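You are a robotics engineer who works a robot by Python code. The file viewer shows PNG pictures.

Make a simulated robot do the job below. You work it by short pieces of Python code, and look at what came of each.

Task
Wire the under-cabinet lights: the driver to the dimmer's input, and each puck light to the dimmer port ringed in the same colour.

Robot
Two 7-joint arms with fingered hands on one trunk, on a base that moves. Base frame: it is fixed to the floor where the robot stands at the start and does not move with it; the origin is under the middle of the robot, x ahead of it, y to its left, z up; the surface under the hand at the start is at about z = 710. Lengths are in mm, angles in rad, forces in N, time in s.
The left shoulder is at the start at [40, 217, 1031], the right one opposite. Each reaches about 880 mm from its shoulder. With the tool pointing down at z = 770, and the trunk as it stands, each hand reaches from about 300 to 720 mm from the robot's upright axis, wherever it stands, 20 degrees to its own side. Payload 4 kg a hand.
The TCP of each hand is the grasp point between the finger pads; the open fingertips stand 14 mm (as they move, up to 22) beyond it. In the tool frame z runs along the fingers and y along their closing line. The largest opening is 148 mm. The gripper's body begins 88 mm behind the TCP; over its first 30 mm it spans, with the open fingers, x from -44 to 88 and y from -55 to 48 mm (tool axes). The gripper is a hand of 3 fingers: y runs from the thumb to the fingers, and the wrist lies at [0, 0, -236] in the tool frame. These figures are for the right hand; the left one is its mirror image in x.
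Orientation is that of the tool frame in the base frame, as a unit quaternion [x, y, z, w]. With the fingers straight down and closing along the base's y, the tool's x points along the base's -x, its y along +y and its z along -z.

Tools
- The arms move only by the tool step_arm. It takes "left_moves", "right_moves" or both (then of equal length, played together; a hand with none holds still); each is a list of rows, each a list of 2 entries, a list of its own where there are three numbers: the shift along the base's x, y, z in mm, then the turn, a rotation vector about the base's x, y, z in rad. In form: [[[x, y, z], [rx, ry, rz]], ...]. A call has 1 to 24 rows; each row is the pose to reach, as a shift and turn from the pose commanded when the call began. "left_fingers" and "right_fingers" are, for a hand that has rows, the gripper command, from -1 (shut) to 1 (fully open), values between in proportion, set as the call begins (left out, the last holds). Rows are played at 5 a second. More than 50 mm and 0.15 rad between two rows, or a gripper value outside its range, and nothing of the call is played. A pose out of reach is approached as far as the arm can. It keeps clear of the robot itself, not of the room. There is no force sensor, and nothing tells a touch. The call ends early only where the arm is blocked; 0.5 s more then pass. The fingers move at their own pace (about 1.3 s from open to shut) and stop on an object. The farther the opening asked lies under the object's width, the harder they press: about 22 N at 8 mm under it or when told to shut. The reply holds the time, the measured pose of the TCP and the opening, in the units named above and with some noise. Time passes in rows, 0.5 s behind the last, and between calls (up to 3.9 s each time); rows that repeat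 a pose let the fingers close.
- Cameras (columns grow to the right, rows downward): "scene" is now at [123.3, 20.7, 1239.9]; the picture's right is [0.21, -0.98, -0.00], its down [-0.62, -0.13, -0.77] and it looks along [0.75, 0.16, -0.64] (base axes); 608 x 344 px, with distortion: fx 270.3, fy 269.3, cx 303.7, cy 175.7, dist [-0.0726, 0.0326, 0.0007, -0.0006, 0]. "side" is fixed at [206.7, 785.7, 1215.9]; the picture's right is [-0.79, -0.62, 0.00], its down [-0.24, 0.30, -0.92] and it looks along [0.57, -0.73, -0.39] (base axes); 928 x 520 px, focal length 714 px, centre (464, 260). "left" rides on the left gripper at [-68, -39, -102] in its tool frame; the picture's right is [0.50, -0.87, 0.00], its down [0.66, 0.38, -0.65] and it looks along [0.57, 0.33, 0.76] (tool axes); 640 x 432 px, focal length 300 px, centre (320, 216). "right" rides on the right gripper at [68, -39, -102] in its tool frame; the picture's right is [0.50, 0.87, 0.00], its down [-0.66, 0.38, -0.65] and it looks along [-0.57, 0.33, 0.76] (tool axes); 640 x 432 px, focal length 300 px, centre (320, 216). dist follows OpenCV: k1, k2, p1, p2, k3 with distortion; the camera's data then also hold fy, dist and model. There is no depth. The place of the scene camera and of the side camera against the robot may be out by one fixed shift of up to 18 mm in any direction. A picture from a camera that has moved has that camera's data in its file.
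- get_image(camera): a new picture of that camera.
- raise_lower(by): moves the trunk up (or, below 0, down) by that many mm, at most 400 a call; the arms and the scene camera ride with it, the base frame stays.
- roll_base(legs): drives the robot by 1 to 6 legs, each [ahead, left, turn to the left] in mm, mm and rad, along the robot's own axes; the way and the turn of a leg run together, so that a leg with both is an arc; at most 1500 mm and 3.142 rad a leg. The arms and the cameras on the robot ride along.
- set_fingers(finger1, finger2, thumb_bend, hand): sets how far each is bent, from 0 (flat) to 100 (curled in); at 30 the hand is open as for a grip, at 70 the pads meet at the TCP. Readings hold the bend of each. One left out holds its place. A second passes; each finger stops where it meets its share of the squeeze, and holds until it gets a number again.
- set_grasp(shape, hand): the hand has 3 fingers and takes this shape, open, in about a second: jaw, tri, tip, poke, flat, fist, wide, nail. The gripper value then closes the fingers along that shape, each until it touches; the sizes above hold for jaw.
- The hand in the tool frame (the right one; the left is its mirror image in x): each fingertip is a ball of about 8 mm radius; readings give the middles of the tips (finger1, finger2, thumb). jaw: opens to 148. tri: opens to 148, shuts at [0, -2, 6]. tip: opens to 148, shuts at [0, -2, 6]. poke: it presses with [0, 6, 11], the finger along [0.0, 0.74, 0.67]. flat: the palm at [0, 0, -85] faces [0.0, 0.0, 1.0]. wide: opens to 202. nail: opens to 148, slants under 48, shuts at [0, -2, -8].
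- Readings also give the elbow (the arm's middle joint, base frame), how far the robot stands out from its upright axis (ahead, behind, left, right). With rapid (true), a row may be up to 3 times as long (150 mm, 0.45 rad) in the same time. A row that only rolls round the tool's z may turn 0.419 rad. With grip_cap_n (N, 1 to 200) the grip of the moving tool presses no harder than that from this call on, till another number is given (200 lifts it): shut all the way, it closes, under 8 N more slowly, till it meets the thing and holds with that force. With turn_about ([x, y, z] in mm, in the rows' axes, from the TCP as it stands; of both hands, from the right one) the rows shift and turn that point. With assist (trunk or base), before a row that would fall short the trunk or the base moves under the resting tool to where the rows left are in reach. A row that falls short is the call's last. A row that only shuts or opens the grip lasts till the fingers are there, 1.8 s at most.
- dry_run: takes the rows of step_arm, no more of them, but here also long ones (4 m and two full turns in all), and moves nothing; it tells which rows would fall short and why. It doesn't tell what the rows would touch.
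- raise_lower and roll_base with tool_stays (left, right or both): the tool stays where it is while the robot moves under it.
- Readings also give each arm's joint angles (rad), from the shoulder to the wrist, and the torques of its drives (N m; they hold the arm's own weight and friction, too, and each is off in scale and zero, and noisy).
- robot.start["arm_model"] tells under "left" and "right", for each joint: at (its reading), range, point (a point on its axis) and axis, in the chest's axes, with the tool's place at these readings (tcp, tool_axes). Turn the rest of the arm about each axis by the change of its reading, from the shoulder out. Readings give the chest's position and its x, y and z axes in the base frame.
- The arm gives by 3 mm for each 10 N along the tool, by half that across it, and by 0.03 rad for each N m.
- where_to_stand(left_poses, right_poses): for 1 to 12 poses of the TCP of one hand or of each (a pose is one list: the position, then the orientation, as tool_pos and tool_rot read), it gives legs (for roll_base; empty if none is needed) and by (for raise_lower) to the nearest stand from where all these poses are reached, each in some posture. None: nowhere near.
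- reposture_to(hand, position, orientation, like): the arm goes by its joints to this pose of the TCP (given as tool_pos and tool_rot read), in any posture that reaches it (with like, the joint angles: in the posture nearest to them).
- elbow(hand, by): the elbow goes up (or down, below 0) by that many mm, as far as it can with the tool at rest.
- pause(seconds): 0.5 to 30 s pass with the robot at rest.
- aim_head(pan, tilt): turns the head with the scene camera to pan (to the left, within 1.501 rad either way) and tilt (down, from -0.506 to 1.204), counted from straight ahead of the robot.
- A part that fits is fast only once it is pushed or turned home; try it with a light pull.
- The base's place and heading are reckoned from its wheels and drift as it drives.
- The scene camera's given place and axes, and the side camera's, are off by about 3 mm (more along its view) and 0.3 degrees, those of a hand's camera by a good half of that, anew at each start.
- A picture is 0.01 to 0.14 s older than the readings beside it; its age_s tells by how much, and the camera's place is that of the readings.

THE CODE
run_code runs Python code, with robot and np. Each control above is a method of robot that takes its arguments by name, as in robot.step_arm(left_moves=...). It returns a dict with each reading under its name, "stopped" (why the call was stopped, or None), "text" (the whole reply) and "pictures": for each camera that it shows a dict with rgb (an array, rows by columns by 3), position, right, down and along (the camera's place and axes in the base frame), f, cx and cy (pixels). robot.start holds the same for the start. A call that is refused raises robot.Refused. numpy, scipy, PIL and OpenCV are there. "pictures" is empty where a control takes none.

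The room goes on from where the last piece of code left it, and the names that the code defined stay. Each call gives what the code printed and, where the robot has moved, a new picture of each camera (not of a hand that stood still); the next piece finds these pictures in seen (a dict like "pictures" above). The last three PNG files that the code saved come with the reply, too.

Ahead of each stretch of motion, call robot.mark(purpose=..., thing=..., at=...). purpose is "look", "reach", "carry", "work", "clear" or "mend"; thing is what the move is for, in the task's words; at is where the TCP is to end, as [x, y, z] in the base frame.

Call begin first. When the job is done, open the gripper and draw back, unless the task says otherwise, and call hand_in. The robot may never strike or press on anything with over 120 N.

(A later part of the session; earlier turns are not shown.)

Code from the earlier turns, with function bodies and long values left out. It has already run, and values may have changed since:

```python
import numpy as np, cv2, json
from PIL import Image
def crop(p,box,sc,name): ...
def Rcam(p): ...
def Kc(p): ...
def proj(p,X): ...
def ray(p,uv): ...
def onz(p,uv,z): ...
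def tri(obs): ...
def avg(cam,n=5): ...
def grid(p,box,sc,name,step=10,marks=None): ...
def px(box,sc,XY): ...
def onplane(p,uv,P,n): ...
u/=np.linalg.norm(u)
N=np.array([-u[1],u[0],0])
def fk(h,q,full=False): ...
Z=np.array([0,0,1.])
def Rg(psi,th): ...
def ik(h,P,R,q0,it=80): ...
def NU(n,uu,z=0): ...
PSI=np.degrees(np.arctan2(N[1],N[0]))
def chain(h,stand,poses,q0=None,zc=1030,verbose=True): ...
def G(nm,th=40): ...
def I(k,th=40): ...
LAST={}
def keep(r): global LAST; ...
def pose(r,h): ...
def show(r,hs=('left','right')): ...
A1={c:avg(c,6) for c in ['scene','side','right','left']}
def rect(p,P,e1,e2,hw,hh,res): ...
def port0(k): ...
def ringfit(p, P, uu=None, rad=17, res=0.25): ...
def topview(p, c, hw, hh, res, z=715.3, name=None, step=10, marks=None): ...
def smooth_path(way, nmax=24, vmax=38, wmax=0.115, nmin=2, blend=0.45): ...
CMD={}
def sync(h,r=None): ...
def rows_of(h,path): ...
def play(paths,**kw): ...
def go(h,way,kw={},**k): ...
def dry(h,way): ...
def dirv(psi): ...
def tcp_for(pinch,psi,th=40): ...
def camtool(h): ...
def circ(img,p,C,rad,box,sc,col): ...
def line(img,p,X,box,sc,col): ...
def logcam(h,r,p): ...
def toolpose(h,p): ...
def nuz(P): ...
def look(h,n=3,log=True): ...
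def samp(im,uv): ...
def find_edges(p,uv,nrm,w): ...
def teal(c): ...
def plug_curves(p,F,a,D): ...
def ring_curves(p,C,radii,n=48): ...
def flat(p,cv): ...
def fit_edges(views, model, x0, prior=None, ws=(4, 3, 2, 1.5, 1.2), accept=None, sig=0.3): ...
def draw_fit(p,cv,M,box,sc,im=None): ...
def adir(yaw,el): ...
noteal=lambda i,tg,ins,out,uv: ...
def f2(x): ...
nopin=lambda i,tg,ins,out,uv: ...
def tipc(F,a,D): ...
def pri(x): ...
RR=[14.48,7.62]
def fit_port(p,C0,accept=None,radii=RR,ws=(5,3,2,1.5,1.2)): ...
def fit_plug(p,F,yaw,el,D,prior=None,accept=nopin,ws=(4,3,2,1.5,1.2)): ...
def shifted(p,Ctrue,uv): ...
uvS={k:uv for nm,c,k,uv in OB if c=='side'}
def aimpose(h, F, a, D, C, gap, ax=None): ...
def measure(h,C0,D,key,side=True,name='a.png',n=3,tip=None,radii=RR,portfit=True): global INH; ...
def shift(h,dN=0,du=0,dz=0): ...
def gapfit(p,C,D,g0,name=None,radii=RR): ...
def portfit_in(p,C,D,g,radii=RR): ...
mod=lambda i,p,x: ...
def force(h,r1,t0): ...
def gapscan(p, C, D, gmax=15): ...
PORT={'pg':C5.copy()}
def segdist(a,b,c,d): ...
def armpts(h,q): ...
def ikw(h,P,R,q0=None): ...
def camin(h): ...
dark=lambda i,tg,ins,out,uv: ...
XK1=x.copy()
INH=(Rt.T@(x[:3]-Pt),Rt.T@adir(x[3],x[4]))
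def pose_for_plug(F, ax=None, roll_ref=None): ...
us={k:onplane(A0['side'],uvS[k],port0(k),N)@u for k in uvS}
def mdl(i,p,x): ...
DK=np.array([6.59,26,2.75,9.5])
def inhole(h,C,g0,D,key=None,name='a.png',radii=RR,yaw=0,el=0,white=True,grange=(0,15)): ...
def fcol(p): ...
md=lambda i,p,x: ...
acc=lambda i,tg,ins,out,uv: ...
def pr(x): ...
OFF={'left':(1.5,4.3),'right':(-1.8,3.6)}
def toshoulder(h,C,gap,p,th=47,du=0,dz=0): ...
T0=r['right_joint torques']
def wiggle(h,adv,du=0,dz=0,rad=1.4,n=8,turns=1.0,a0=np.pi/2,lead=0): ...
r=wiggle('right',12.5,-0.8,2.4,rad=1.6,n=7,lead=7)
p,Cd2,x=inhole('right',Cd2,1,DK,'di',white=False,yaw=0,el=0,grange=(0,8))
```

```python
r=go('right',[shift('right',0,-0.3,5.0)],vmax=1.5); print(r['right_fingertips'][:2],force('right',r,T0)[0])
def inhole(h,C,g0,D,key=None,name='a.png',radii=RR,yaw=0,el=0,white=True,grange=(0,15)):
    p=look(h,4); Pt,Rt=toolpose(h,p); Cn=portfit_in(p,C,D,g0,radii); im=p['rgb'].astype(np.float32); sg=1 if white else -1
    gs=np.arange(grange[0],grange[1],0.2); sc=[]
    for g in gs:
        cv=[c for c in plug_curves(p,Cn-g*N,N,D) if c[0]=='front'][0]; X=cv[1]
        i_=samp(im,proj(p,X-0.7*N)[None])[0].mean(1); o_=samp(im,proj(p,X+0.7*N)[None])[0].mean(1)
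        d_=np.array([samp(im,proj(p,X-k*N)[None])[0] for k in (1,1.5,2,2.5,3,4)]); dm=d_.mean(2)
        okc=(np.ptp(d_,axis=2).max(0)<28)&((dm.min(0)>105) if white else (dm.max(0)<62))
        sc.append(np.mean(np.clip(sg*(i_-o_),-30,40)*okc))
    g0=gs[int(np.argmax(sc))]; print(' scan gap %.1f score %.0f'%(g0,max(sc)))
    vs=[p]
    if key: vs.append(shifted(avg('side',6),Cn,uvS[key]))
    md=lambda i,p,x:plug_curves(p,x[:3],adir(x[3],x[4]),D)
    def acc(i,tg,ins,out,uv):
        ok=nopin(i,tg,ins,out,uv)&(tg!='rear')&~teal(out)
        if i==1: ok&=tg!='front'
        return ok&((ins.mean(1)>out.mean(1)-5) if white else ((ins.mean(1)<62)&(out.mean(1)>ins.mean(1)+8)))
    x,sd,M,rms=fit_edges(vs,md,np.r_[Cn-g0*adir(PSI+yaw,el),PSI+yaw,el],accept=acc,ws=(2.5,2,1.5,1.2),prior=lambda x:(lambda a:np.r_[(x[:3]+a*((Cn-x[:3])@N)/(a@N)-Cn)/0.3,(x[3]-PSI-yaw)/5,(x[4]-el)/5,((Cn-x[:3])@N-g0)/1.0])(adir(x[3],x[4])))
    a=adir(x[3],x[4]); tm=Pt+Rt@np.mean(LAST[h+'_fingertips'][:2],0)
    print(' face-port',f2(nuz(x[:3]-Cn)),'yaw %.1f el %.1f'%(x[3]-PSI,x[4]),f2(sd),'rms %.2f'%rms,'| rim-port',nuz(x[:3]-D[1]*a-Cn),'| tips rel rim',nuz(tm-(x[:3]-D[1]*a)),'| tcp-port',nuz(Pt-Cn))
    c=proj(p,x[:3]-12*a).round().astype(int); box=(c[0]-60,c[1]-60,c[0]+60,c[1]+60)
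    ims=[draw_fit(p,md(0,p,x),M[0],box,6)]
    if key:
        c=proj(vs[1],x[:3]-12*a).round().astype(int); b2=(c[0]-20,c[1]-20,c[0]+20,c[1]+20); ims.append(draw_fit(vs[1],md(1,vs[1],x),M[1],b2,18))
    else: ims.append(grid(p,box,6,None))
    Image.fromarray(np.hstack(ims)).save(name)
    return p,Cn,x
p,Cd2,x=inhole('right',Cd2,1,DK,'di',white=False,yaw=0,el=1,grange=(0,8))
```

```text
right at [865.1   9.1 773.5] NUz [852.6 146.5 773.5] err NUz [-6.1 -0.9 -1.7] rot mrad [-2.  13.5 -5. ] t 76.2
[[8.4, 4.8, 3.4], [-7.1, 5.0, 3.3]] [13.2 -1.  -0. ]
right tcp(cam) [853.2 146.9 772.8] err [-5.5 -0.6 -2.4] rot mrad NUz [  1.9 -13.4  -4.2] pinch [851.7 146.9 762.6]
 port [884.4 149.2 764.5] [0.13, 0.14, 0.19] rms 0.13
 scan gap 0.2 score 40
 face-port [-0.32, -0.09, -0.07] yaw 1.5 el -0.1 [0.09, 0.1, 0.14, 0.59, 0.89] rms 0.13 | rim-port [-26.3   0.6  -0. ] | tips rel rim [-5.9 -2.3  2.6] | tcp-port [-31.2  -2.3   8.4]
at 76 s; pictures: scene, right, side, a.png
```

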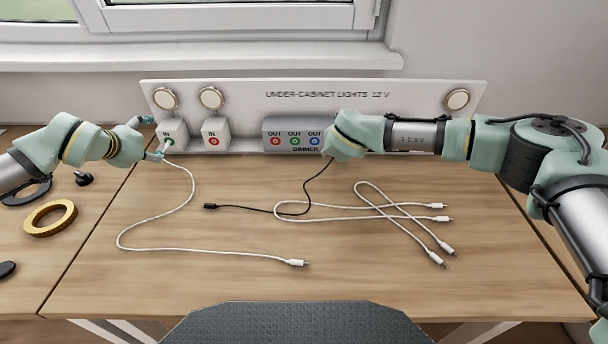

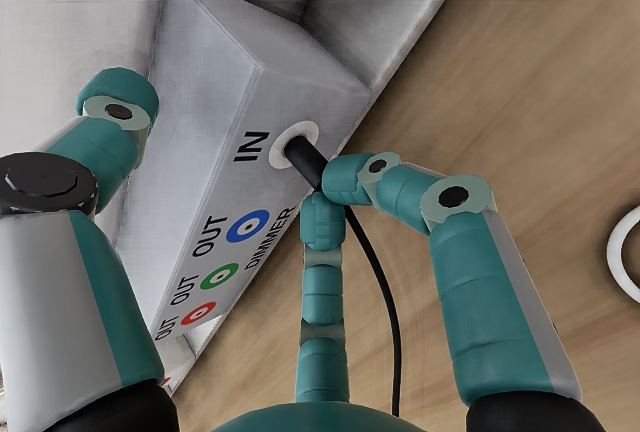

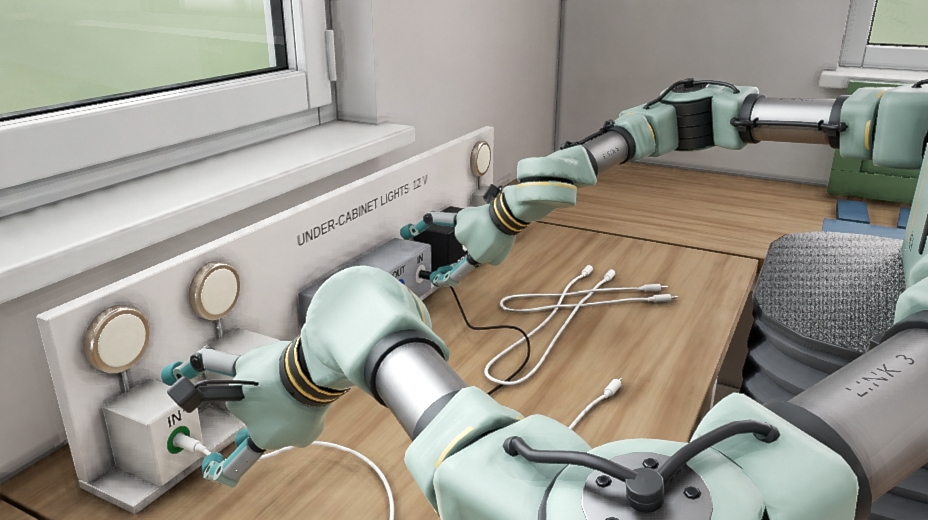

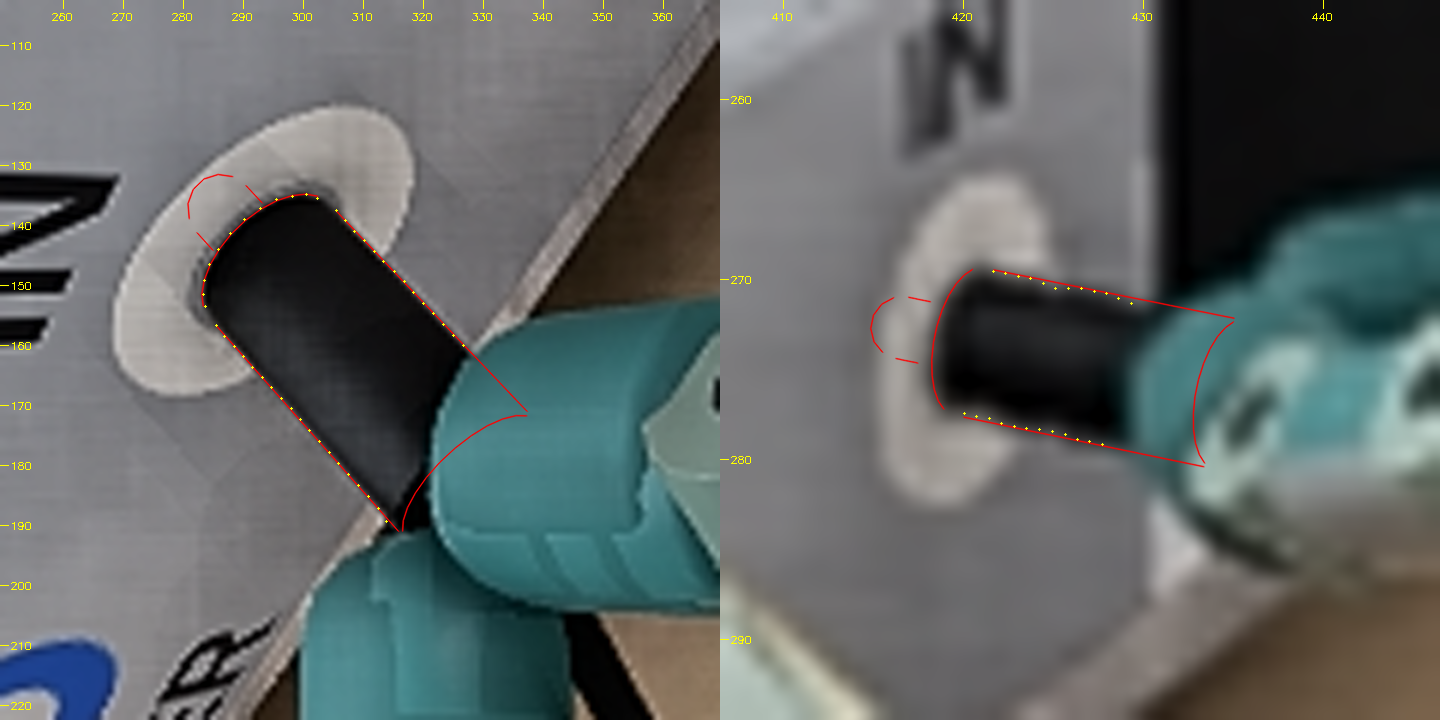

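```python
PORT['di']=Cd2.copy()
robot.mark(purpose='clear',thing="black plug in the dimmer's input",at=shift('right',-20,0,30)[0].tolist())
r=keep(robot.set_fingers(finger1=63,finger2=63,hand='right'))
p,Cd2,x=inhole('right',Cd2,0.3,DK,None,white=False,grange=(0,4),name='b.png')
SC=avg('scene',4)
def scene_fix(p):
    q=dict(p); q['position']=p['position']+NU(-0.5,11.5,0); return q
Image.fromarray(np.hstack([topview(scene_fix(SC),(670,-165),50,50,0.2,z=717.5),topview(scene_fix(A1['scene']),(670,-165),50,50,0.2,z=717.5,marks=[XK1[:3],XK1[:3]-26*dirv(96)])])).save('a.png')
```

```text
right tcp(cam) [857.6 147.4 775.2] err [-1.1 -0.1 -0. ] rot mrad NUz [ 0.8 -3.6 -2.4] pinch [856.2 147.3 765. ]
 port [883.6 149.4 764.6] [0.12, 0.15, 0.2] rms 0.12
 scan gap 0.2 score 40
 face-port [0.01, -0.11, -0.11] yaw 0.9 el -0.2 [0.17, 0.16, 0.23, 0.83, 1.41] rms 0.15 | rim-port [-26.    0.3  -0. ] | tips rel rim [-3.4 -2.  -1.7] | tcp-port [-26.   -2.   10.6]
at 78 s; pictures: scene, right, side, b.png, a.png
```

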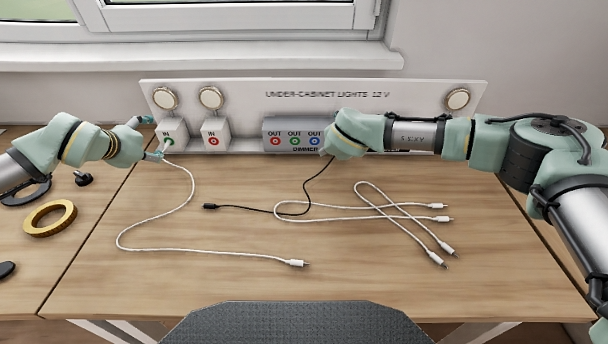

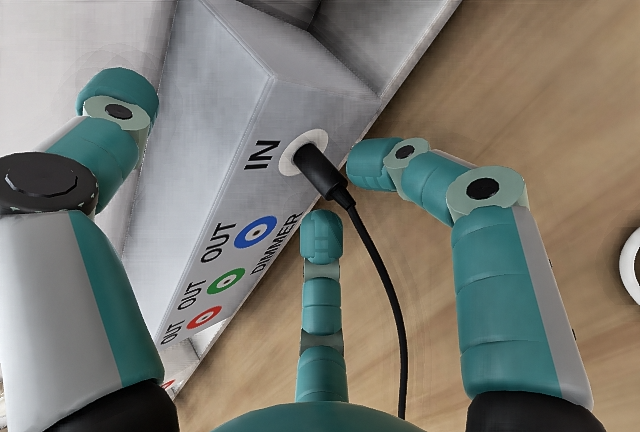

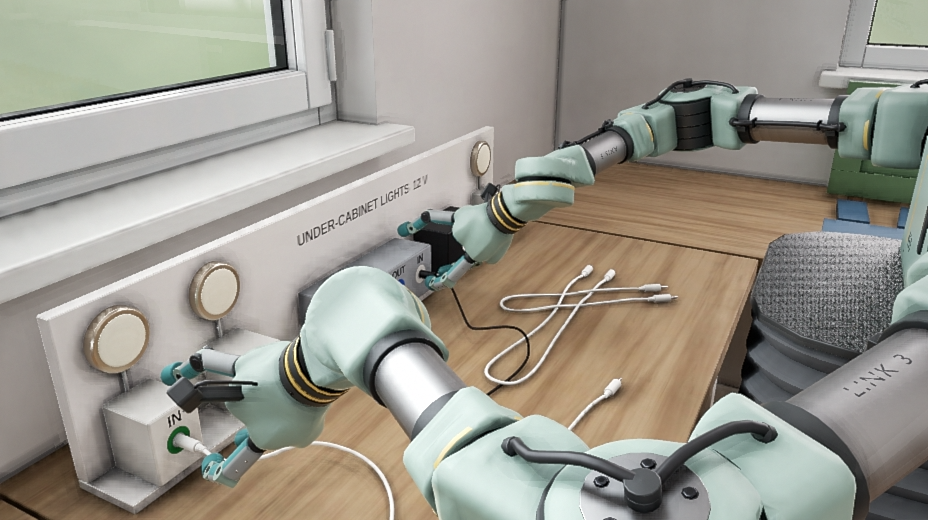

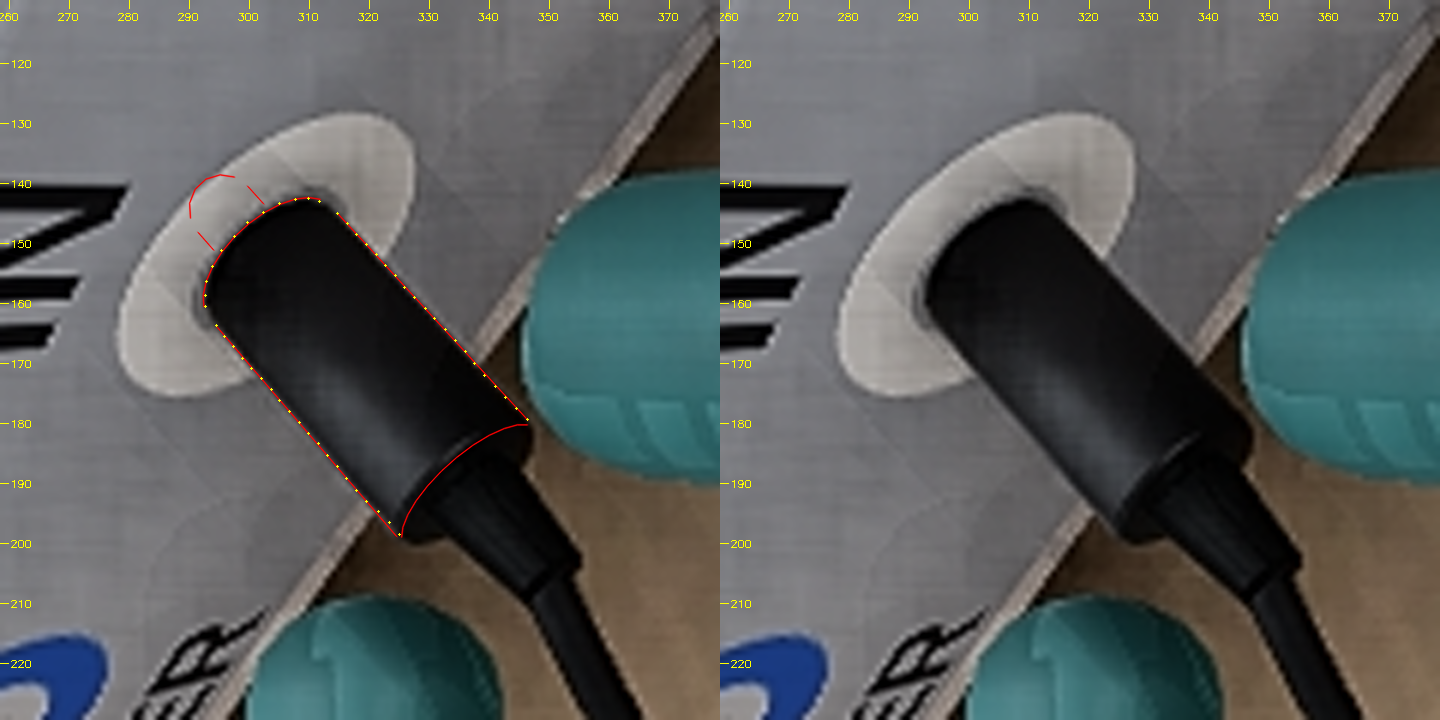

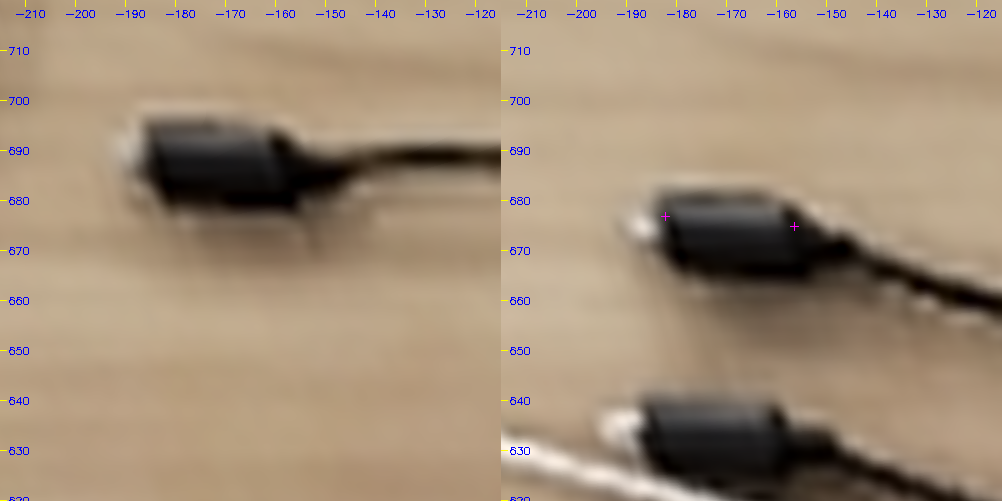

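```python
DK=np.array([6.59,24.7,2.75,9.5])
PINH={'left':np.array([-1.2,8.4,6.]),'right':np.array([1.8,8.4,6.])}
def grasp_pose(h,F,psi,D,back=0,up=0,th=40,z=717.0,ahead=5.0):
    R=Rg(psi,th); P=np.array(F,float)-dirv(psi)*(D[1]-ahead+back); P[2]=z+up
    return (P-R@PINH[h],R)
Fk=NU(691,-184,718); psi=97
robot.mark(purpose='reach',thing='second plug of the black driver cable',at=grasp_pose('right',Fk,psi,DK)[0].tolist())
r=go('right',[shift('right',-12,0,40),tcp_for(NU(760,20,830),55),grasp_pose('right',Fk,psi,DK,32,35)],vmax=34,wmax=0.13)
def ontable(h,F,psi,D,white,name='a.png',z=718,p=None):
    p=look(h,3) if p is None else p
    acc=lambda i,tg,ins,out,uv:nopin(i,tg,ins,out,uv)&~teal(out)&(((ins.mean(1)>120)&(np.ptp(ins,axis=1)<25)) if white else (ins.mean(1)<75))
    best=None
    for dn,dl in [(0,0),(3,0),(-3,0),(0,3),(0,-3)]:
        F0=np.array(F)+dirv(psi)*dn+dirv(psi+90)*dl; F0[2]=z
        try: x,sd,M,rms=fit_plug(p,F0,psi,0,D,prior=lambda x:[(x[2]-z)/0.7,x[4]/1.0],accept=acc,ws=(6,4,2.5,1.5,1.2))
        except Exception as e: continue
        sc=M[0][2].sum()-40*rms
        if best is None or sc>best[0]: best=(sc,x,sd,M,rms)
    sc,x,sd,M,rms=best; print(' plug',nuz(x[:3]),f2(x[3:]),f2(sd),'rms %.2f n %d'%(rms,M[0][2].sum()))
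    c=proj(p,x[:3]-10*dirv(x[3])).round().astype(int); box=(max(c[0]-70,0),max(c[1]-60,0),c[0]+70,c[1]+60)
    Image.fromarray(draw_fit(p,plug_curves(p,x[:3],adir(x[3],x[4]),D),M[0],box,6)).save(name)
    return x
xg=ontable('right',Fk,psi,DK,False)
```

```text
right at [650.2 255.8 761.6] NUz [ 685.6 -134.8  761.6] err NUz [-0.7  0.3 -0.4] rot mrad [ 3.4  5.1 -1.1] t 81.1
right tcp(cam) [ 685.9 -134.1  763. ] err [-0.5  1.   1. ] rot mrad NUz [ 4.3 -6.5  0.1] pinch [ 685.7 -131.6  753. ]
 plug [ 690.1 -182.5  719.6] [96.37, 1.79] [0.22, 0.25, 0.41, 0.35, 0.6] rms 0.22 n 60
at 81 s; pictures: scene, right, side, a.png
```

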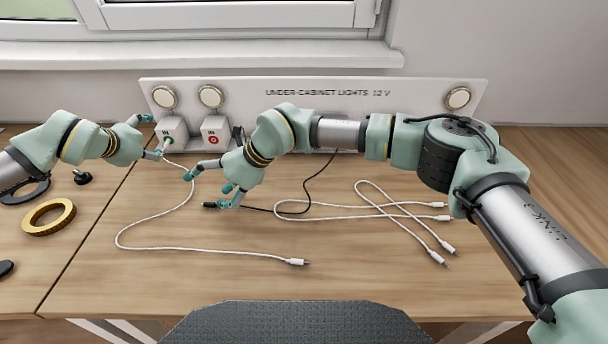

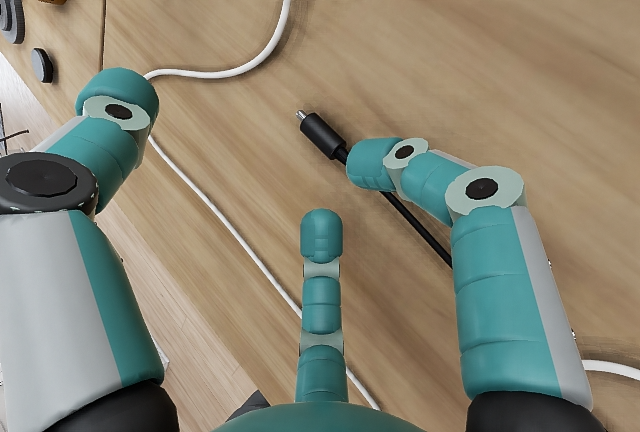

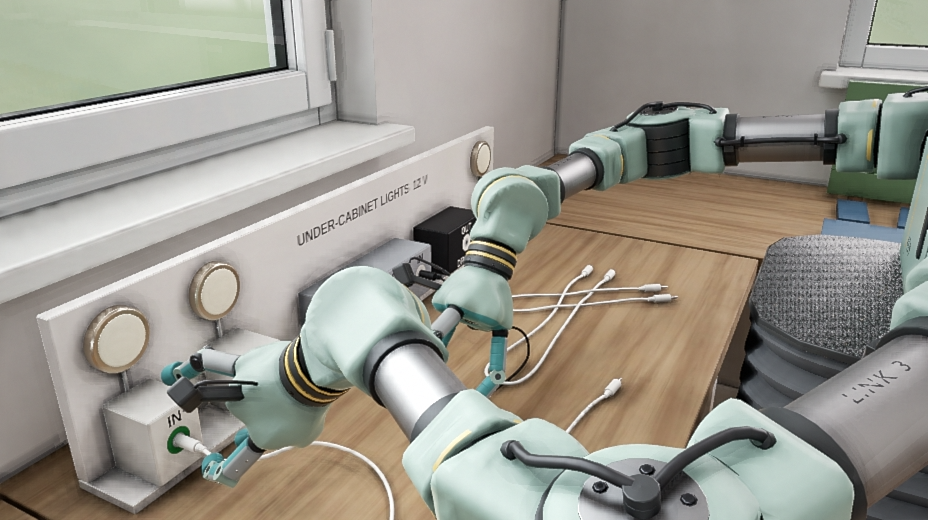

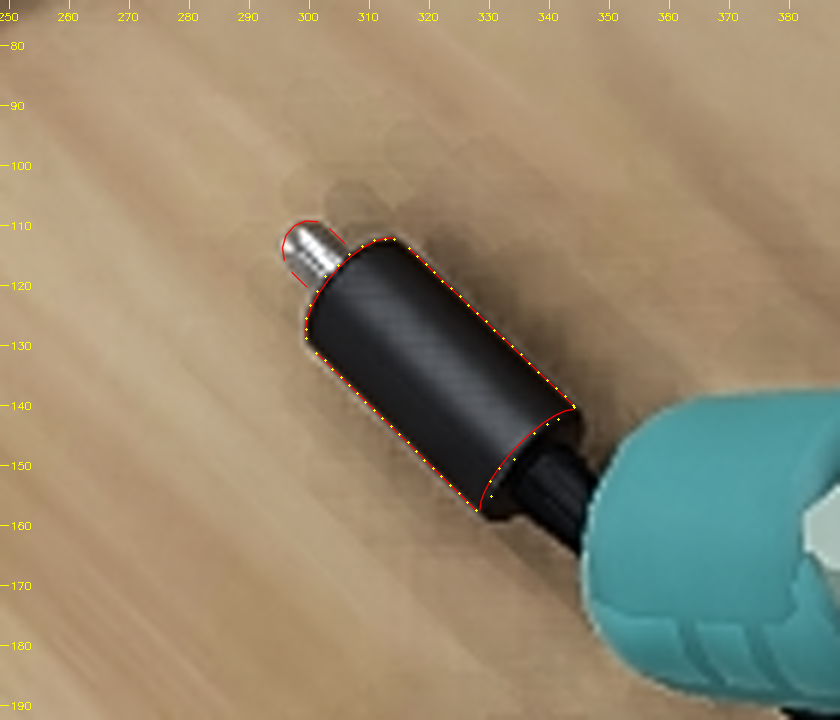

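```python
DK=np.array([6.59,25.2,2.75,9.5])
def descend(h,x,D,z=717.0,ahead=5.0):
    return go(h,[grasp_pose(h,x[:3],x[3],D,4,14,z=z,ahead=ahead),grasp_pose(h,x[:3],x[3],D,z=z,ahead=ahead)],vmax=15)
def inhand(h,D,white,name='a.png',F0=None):
    global INH
    p=look(h,3); Pt,Rt=toolpose(h,p); best=None
    a0=Rt@np.array([0,-np.cos(np.radians(40)),np.sin(np.radians(40))]); y0=np.degrees(np.arctan2(a0[1],a0[0])); e0=np.degrees(np.arcsin(a0[2]))
    acc=lambda i,tg,ins,out,uv:nopin(i,tg,ins,out,uv)&(((ins.mean(1)>95)&(np.ptp(ins,axis=1)<25)) if white else (ins.mean(1)<75))
    for s in (D[1]-9,D[1]-6,D[1]-3):
        F=Pt+Rt@(PINH[h]+np.array([0,-1.5,0]))+a0*s
        x,sd,M,rms=fit_plug(p,F,y0,e0,D,prior=lambda x:[(x[3]-y0)/5,(x[4]-e0)/4],accept=acc,ws=(6,4,2.5,1.5,1.2)); sc=M[0][2].sum()+(M[0][2]&(M[0][3]=='front')).sum()-60*rms
        if best is None or sc>best[0]: best=(sc,x,sd,M,rms)
    sc,x,sd,M,rms=best; a=adir(x[3],x[4]); INH=(Rt.T@(x[:3]-Pt),Rt.T@a)
    tm=Pt+Rt@np.mean(LAST[h+'_fingertips'][:2],0); s=(tm-x[:3])@a
    print(' plug',nuz(x[:3]),'dyaw %.1f del %.1f'%(x[3]-y0,x[4]-e0),f2(sd),'rms %.2f'%rms,'inhand',INH[0],'tips behind face %.1f above %.1f'%(-s,(tm-x[:3]-s*a)[2]),'col',fcol(p))
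    Image.fromarray(draw_fit(p,plug_curves(p,x[:3],a,D),M[0],(250,120,390,260),6)).save(name)
    return p,x
r=descend('right',xg,DK); print(r['right_fingertips'][:2]); p=look('right',2); grid(p,(250,120,390,260),6,'b.png')
r=keep(robot.set_fingers(finger1=90,finger2=90,hand='right')); print(r['right_fingertips'][:2],r['right_bend'])
p,x=inhand('right',DK,False)
```

```text
right at [646.2 285.7 729.2] NUz [ 687.  -164.9  729.2] err NUz [-0.1  0.1  2.2] rot mrad [2.9 1.5 2. ] t 82.6
[[17.5, 9.6, 4.8], [-17.7, 8.8, 4.8]]
right tcp(cam) [ 687.3 -164.4  729.5] err [0.2 0.7 2.5] rot mrad NUz [ 4.8  1.3 -0. ] pinch [ 687.2 -161.8  719.5]
[[12.1, 6.1, 3.9], [-12.5, 6.7, 4.3]] [68.0, 68.0, 37.0]
right tcp(cam) [ 686.  -165.3  727.2] err [-1.1 -0.3  0.3] rot mrad NUz [-0.3 -3.7  2.1] pinch [ 685.8 -162.7  717.3]
 plug [ 688.8 -184.4  720.4] dyaw 0.6 del 1.9 [0.25, 0.25, 0.37, 0.64, 0.82] rms 0.13 inhand [  1.6 -10.4  17.6] tips behind face 21.5 above 0.3 col 319.0
at 84 s; pictures: scene, right, side, b.png, a.png
```

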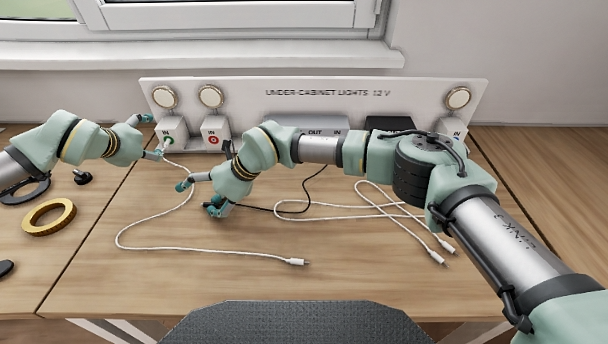

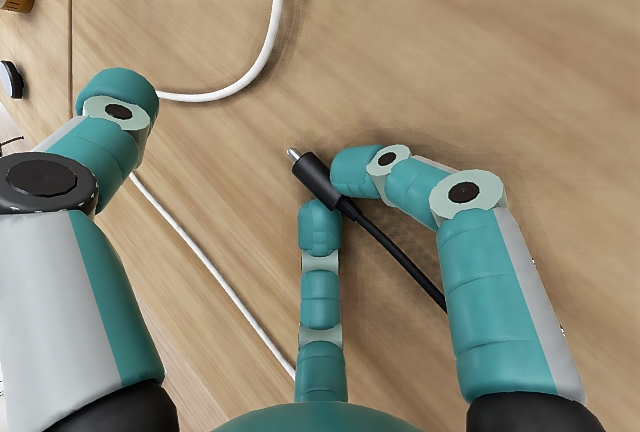

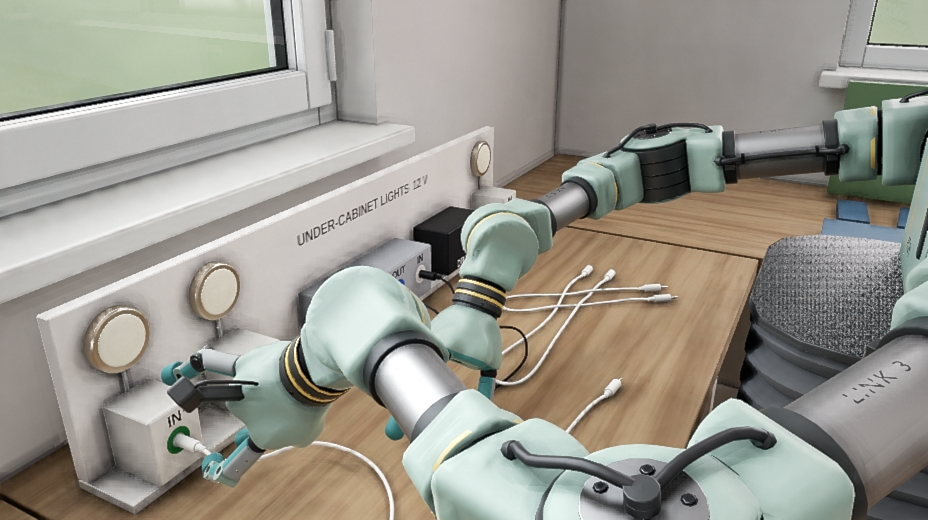

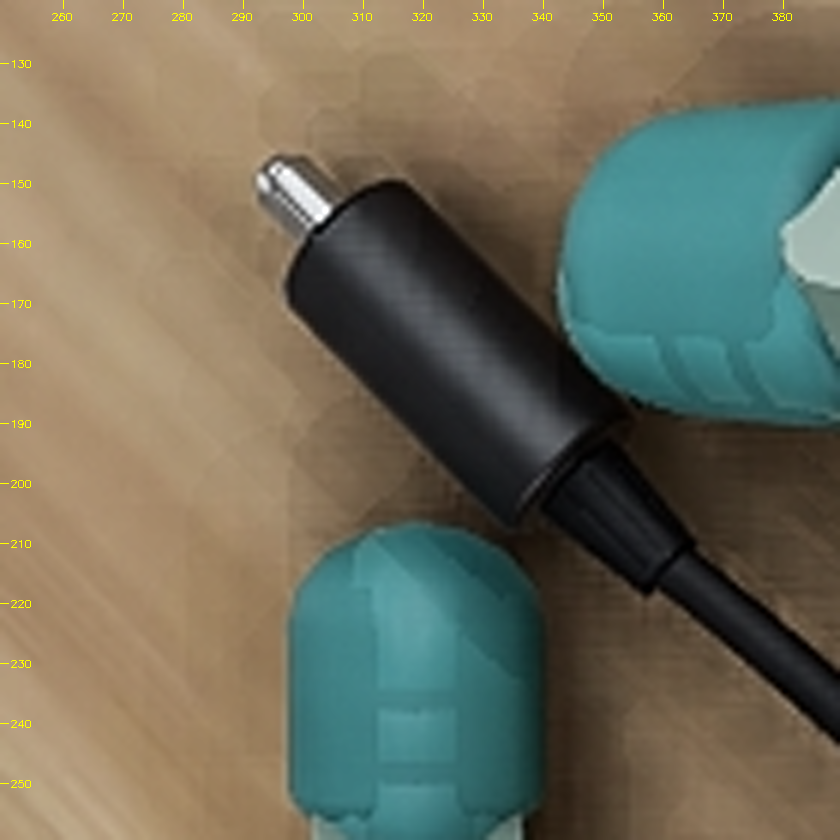

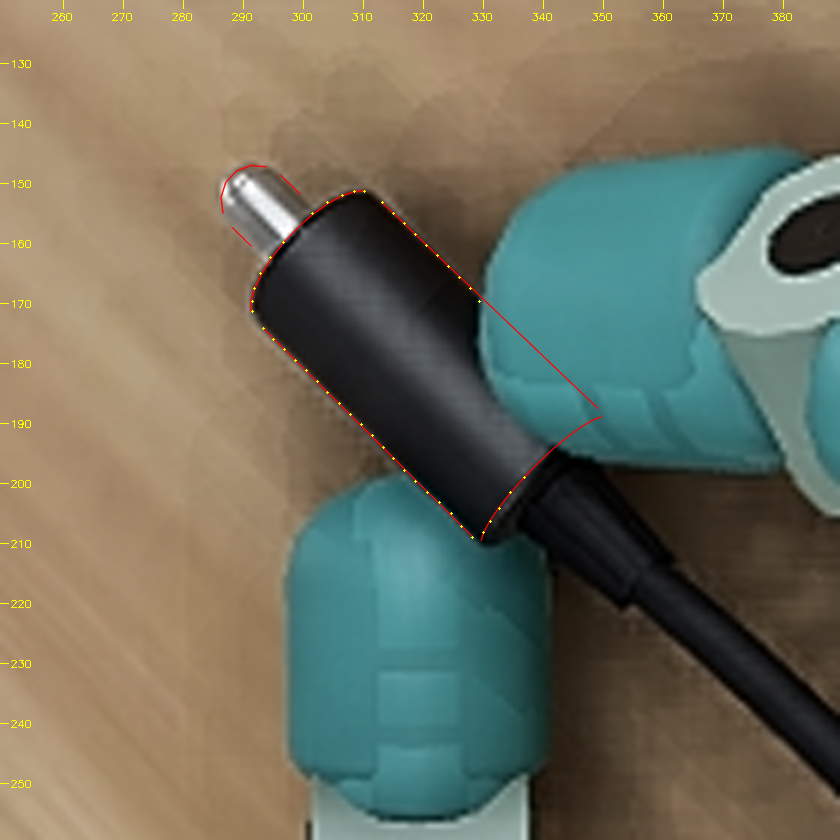

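```python
r=keep(robot.set_fingers(finger1=90,finger2=90,hand='right')); print(r['right_fingertips'][:2],r['right_bend'])
p,x=inhand('right',DK,False)
```

```text
[[11.8, 3.0, 3.2], [-12.0, 3.9, 2.5]] [69.0, 70.0, 37.0]
right tcp(cam) [ 686.1 -165.2  727.4] err [-1.  -0.2  0.4] rot mrad NUz [-0.2 -3.3  2. ] pinch [ 685.9 -162.6  717.4]
 plug [ 692.3 -182.2  730.3] dyaw 6.0 del -1.9 [0.51, 0.47, 0.67, 0.9, 1.18] rms 0.24 inhand [  5.  -15.2   9. ] tips behind face 17.3 above -7.8 col 313.0
at 85 s; pictures: scene, right, side, a.png
```

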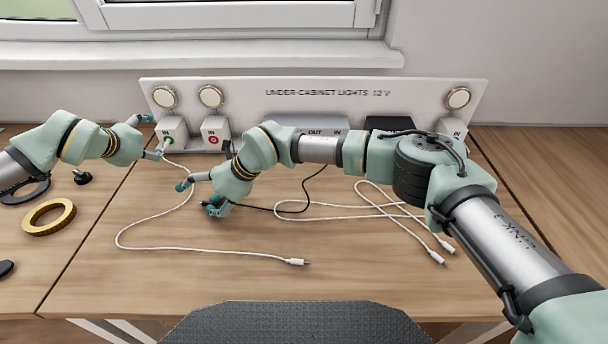

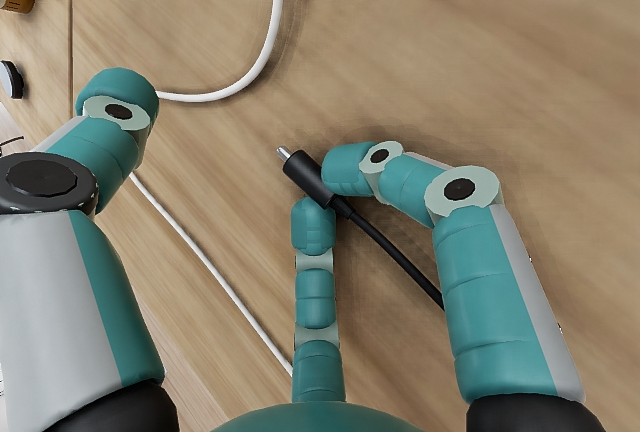

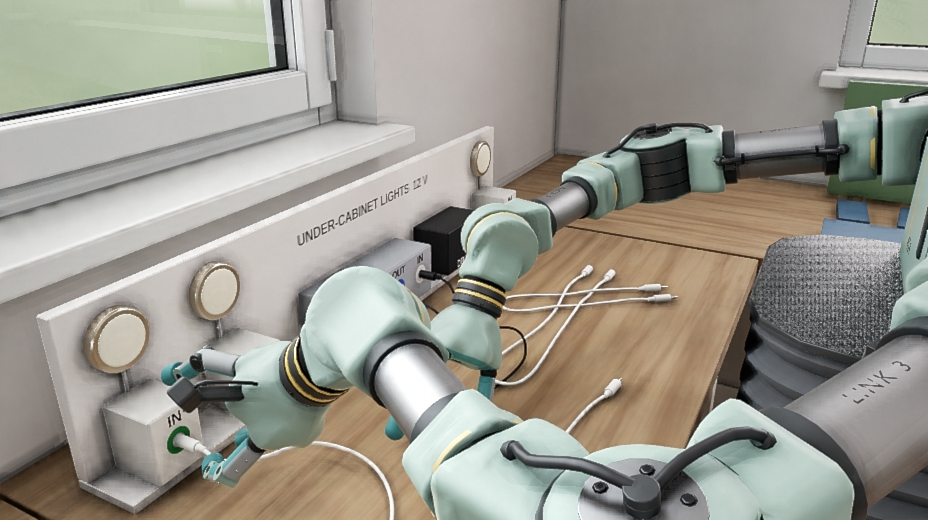

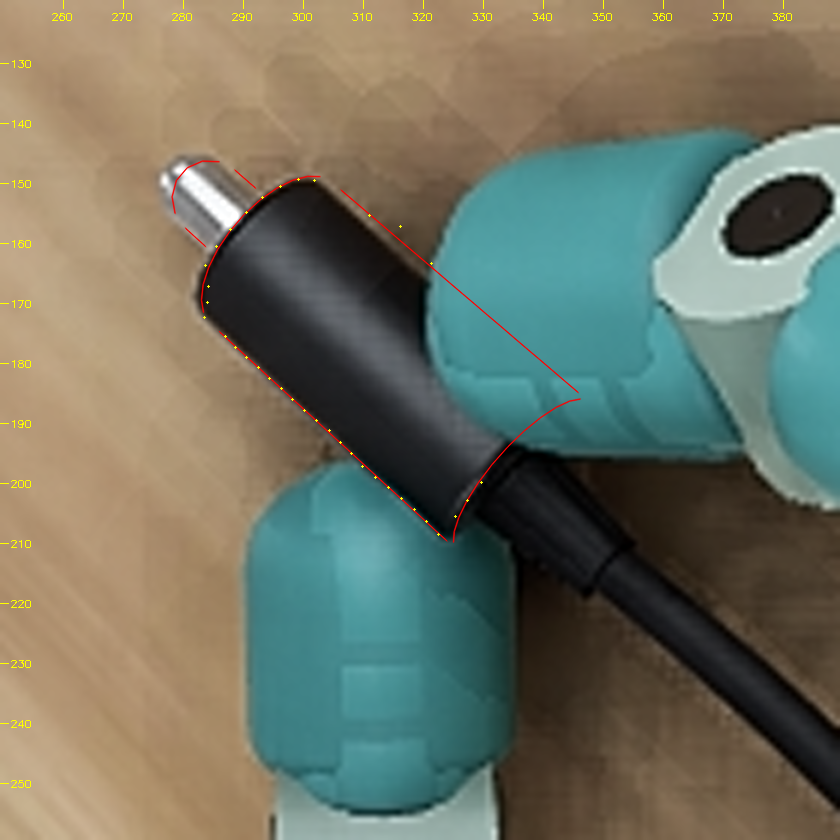

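```python
def plugacc(white):
    if white: return lambda i,tg,ins,out,uv:nopin(i,tg,ins,out,uv)&(ins.mean(1)>95)&(np.ptp(ins,axis=1)<25)
    return lambda i,tg,ins,out,uv:nopin(i,tg,ins,out,uv)&(ins.mean(1)<62)&((out.mean(1)>ins.mean(1)+10)|(tg=='rear'))
def inhand(h,D,white,name='a.png',p=None,start=None):
    global INH
    p=look(h,3) if p is None else p; Pt,Rt=toolpose(h,p); best=None
    a0=Rt@np.array([0,-np.cos(np.radians(40)),np.sin(np.radians(40))]) if start is None else Rt@start[1]
    y0=np.degrees(np.arctan2(a0[1],a0[0])); e0=np.degrees(np.arcsin(a0[2]))
    tm=Pt+Rt@np.mean(LAST[h+'_fingertips'][:2],0)
    inits=[tm+Rt[:,0]*PINH[h][0]+a0*s for s in (D[1]-8,D[1]-5.5,D[1]-3)] if start is None else [Pt+Rt@start[0]]
    for F in inits:
        x,sd,M,rms=fit_plug(p,F,y0,e0,D,prior=lambda x:np.r_[(x[3]-y0)/5,(x[4]-e0)/4,(x[:3]-F)/3],accept=plugacc(white),ws=(5,3.5,2.5,1.5,1.2)); sc=M[0][2].sum()+(M[0][2]&(M[0][3]=='front')).sum()-80*rms
        if best is None or sc>best[0]: best=(sc,x,sd,M,rms)
    sc,x,sd,M,rms=best; a=adir(x[3],x[4]); INH=(Rt.T@(x[:3]-Pt),Rt.T@a); s=(tm-x[:3])@a
    print(' plug',nuz(x[:3]),'dyaw %.1f del %.1f'%(x[3]-y0,x[4]-e0),f2(sd),'rms %.2f'%rms,'inhand',INH[0],'tips behind face %.1f above %.1f'%(-s,(tm-x[:3]-s*a)[2]),'col',fcol(p))
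    if name: Image.fromarray(draw_fit(p,plug_curves(p,x[:3],a,D),M[0],(250,120,390,260),6)).save(name)
    return p,x,M
p,x,M=inhand('right',DK,False,name='b.png',p=p)
def carry(h,C,D,vias,stand=12,lift=45,vmax=32):
    F=C-N*(stand+D[3]); end=pose_for_plug(F); robot_end=end
    up=(CMD[h][0]+Z*lift,CMD[h][1])
    pth=smooth_path([CMD[h],up]+vias+[pose_for_plug(F-N*60+Z*10),end],vmax=vmax,wmax=0.13)
    return [(CMD[h][0]+Z*5,CMD[h][1])]+pth
Ce=PORT['di']+u*(us['dv']-us['di'])-N*0.6
robot.mark(purpose='carry',thing="black plug for the driver's output",at=pose_for_plug(Ce-N*21)[0].tolist())
pth=carry('right',Ce,DK,[tcp_for(NU(680,60,800),55),tcp_for(NU(720,260,795),20)]); print(len(pth))
r=play({'right':pth})
def atport(h,C0,D,key,white,name='a.png',sidefit=True,p=None):
    global INH
    p,x,M=inhand(h,D,white,name=None,start=INH,p=p); F=x[:3]; a=adir(x[3],x[4]); Pt,Rt=toolpose(h,p)
    H=cv2.convexHull(np.vstack([proj(p,c[1]) for c in plug_curves(p,F,a,D)]).astype(np.float32))
    acc=lambda i,tg,ins,out,uv:np.array([cv2.pointPolygonTest(H,(float(q[0]),float(q[1])),True)<-2.5 for q in uv])&~teal(ins)&~teal(out) if key not in('pg','dg') else np.array([cv2.pointPolygonTest(H,(float(q[0]),float(q[1])),True)<-2.5 for q in uv])
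    C1_,_,_=ringfit(p,C0,res=0.4); xc,sdc,Mc,rmc=fit_port(p,C1_,accept=acc); C=xc[:3]
    print(' port',nuz(C),f2(sdc),'rms %.2f'%rmc,'| mono tip-port',f2(nuz(F+D[3]*a-C)),'yaw %.1f el %.1f'%(x[3]-PSI,x[4]))
    c=proj(p,F+4*a).round().astype(int); box=(c[0]-60,c[1]-60,c[0]+60,c[1]+60)
    im=draw_fit(p,plug_curves(p,F,a,D),M[0],box,6); im=draw_fit(p,ring_curves(p,C,RR),Mc[0],box,6,im)
    s=shifted(avg('side',8),C,uvS[key]); c=proj(s,C-18*N).round().astype(int); b2=(c[0]-18,c[1]-18,c[0]+18,c[1]+18)
    Image.fromarray(np.hstack([im,draw_fit(s,plug_curves(s,F,a,D),None,b2,20)])).save(name)
    return p,s,x,C
p,s,x,C=atport('right',Ce,DK,'dv',False)
```

```text
plug [ 688.9 -186.3  725.2] dyaw 1.7 del 4.5 [0.26, 0.26, 0.37, 0.9, 1.23] rms 0.20 inhand [  1.4 -14.8  15.3] tips behind face 22.1 above -0.5 col 313.0
22
right at [ 882.7 -145.8  767.6] NUz [842.1 302.1 767.6] err NUz [ 0.8 -0.8 -0.7] rot mrad [0.2 7.3 3.3] t 89.4
right tcp(cam) [842.4 302.3 769. ] err [ 1.1 -0.6  0.6] rot mrad NUz [ 1.4 -5.7  0.3] pinch [839.  302.2 759.2]
 plug [863.3 304.  764. ] dyaw 0.3 del -0.9 [0.24, 0.28, 0.45, 0.71, 0.85] rms 0.19 inhand [  1.1 -14.3  16.2] tips behind face 22.1 above 0.2 col 313.0
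 port [884.8 302.3 764.7] [0.11, 0.15, 0.21, 0.02] rms 0.09 | mono tip-port [-12.0, 1.62, -0.89] yaw 0.3 el -1.2
at 89 s; pictures: scene, right, side, b.png, a.png
```

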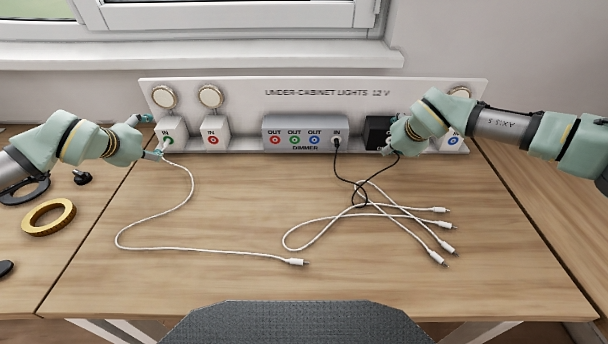

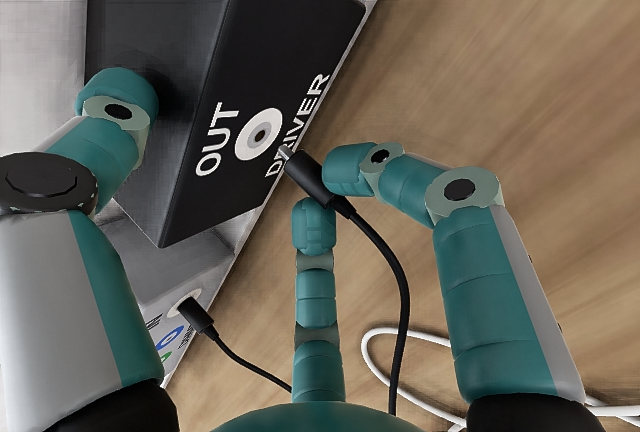

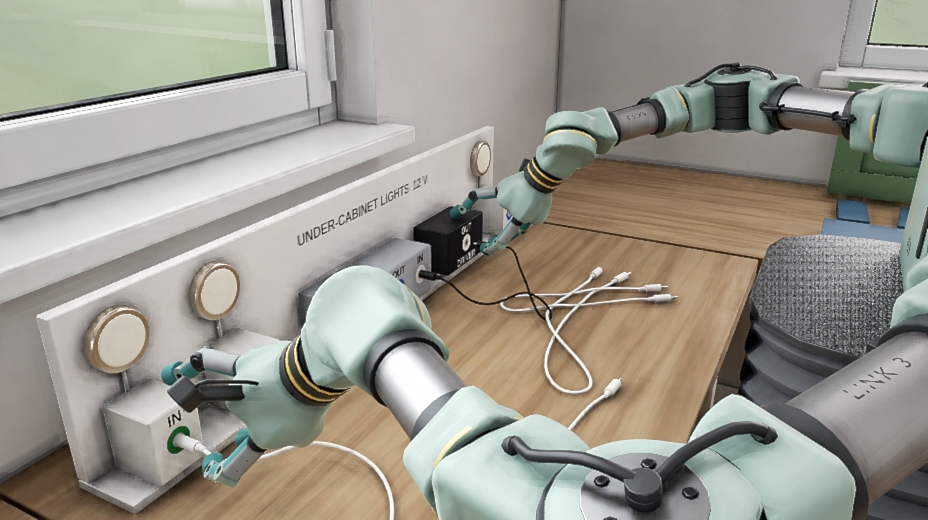

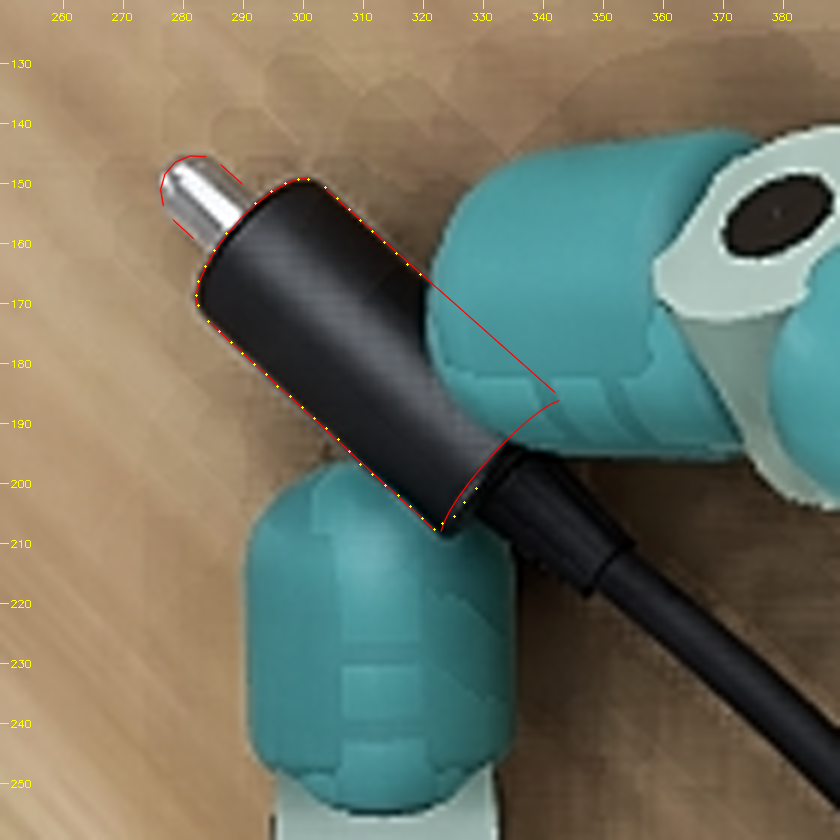

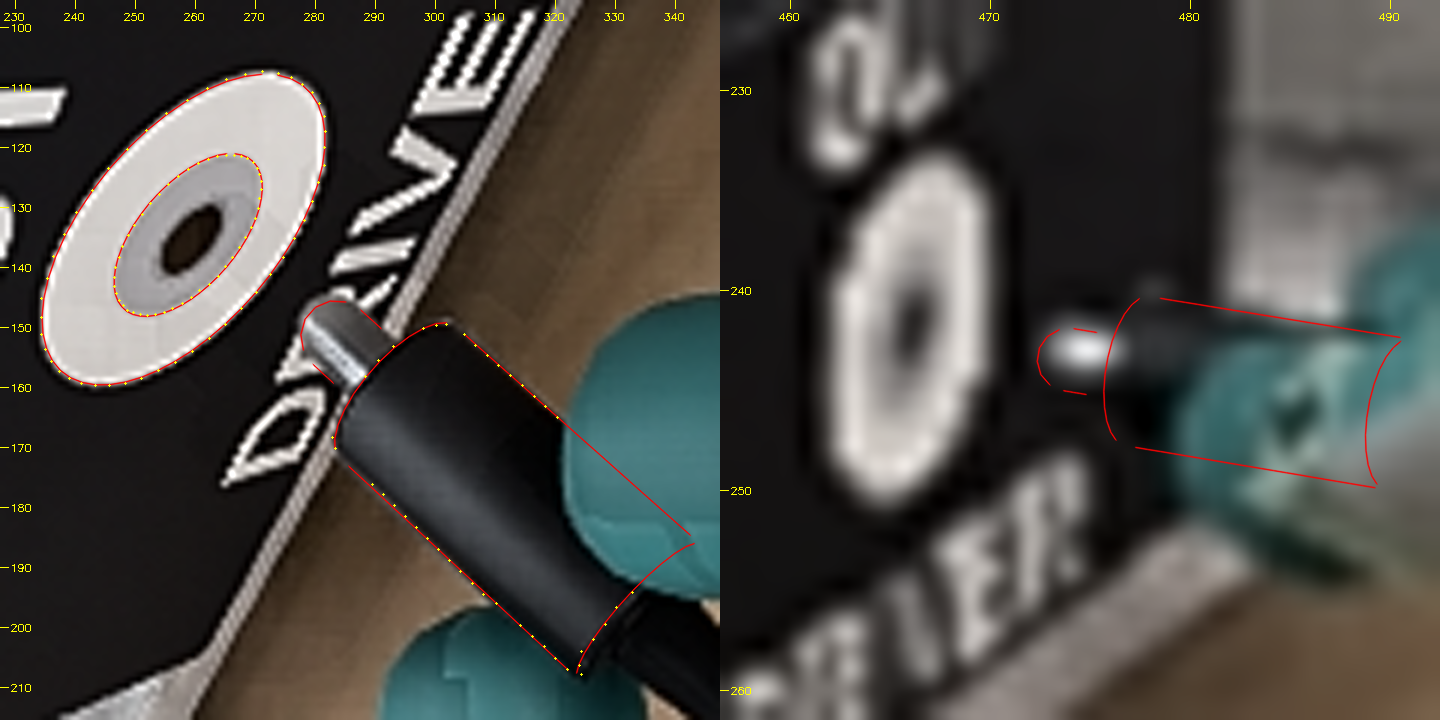

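```python
w1=aimpose('right',x[:3],adir(x[3],x[4]),DK,C+Z*0.3,7); w2=aimpose('right',x[:3],adir(x[3],x[4]),DK,C+Z*0.3,1.5)
robot.mark(purpose='work',thing="black plug into the driver's output",at=aimpose('right',x[:3],adir(x[3],x[4]),DK,C,-9.5)[0].tolist())
r=go('right',[w1,w2],vmax=5); T0=r['right_joint torques']
p,s,x,C=atport('right',C,DK,'dv',False)
```

```text
right at [ 891.2 -142.8  768.7] NUz [851.  300.6 768.7] err NUz [-0.7 -0.4 -0.1] rot mrad [-0.7  0.6  2. ] t 90.5
right tcp(cam) [851.3 300.9 767.8] err [-0.4 -0.2 -1.1] rot mrad NUz [ 0.2 -0.2  0.3] pinch [848.2 300.8 757.9]
 plug [872.6 302.8 763.4] dyaw -0.7 del 1.2 [0.26, 0.27, 0.41, 0.76, 0.99] rms 0.19 inhand [  1.2 -14.5  16.2] tips behind face 22.3 above 0.6 col 313.0
 port [884.2 302.6 763.6] [0.12, 0.16, 0.23, 0.02] rms 0.12 | mono tip-port [-2.14, 0.37, 0.11] yaw -0.7 el 1.6
at 91 s; pictures: scene, right, side, a.png
```

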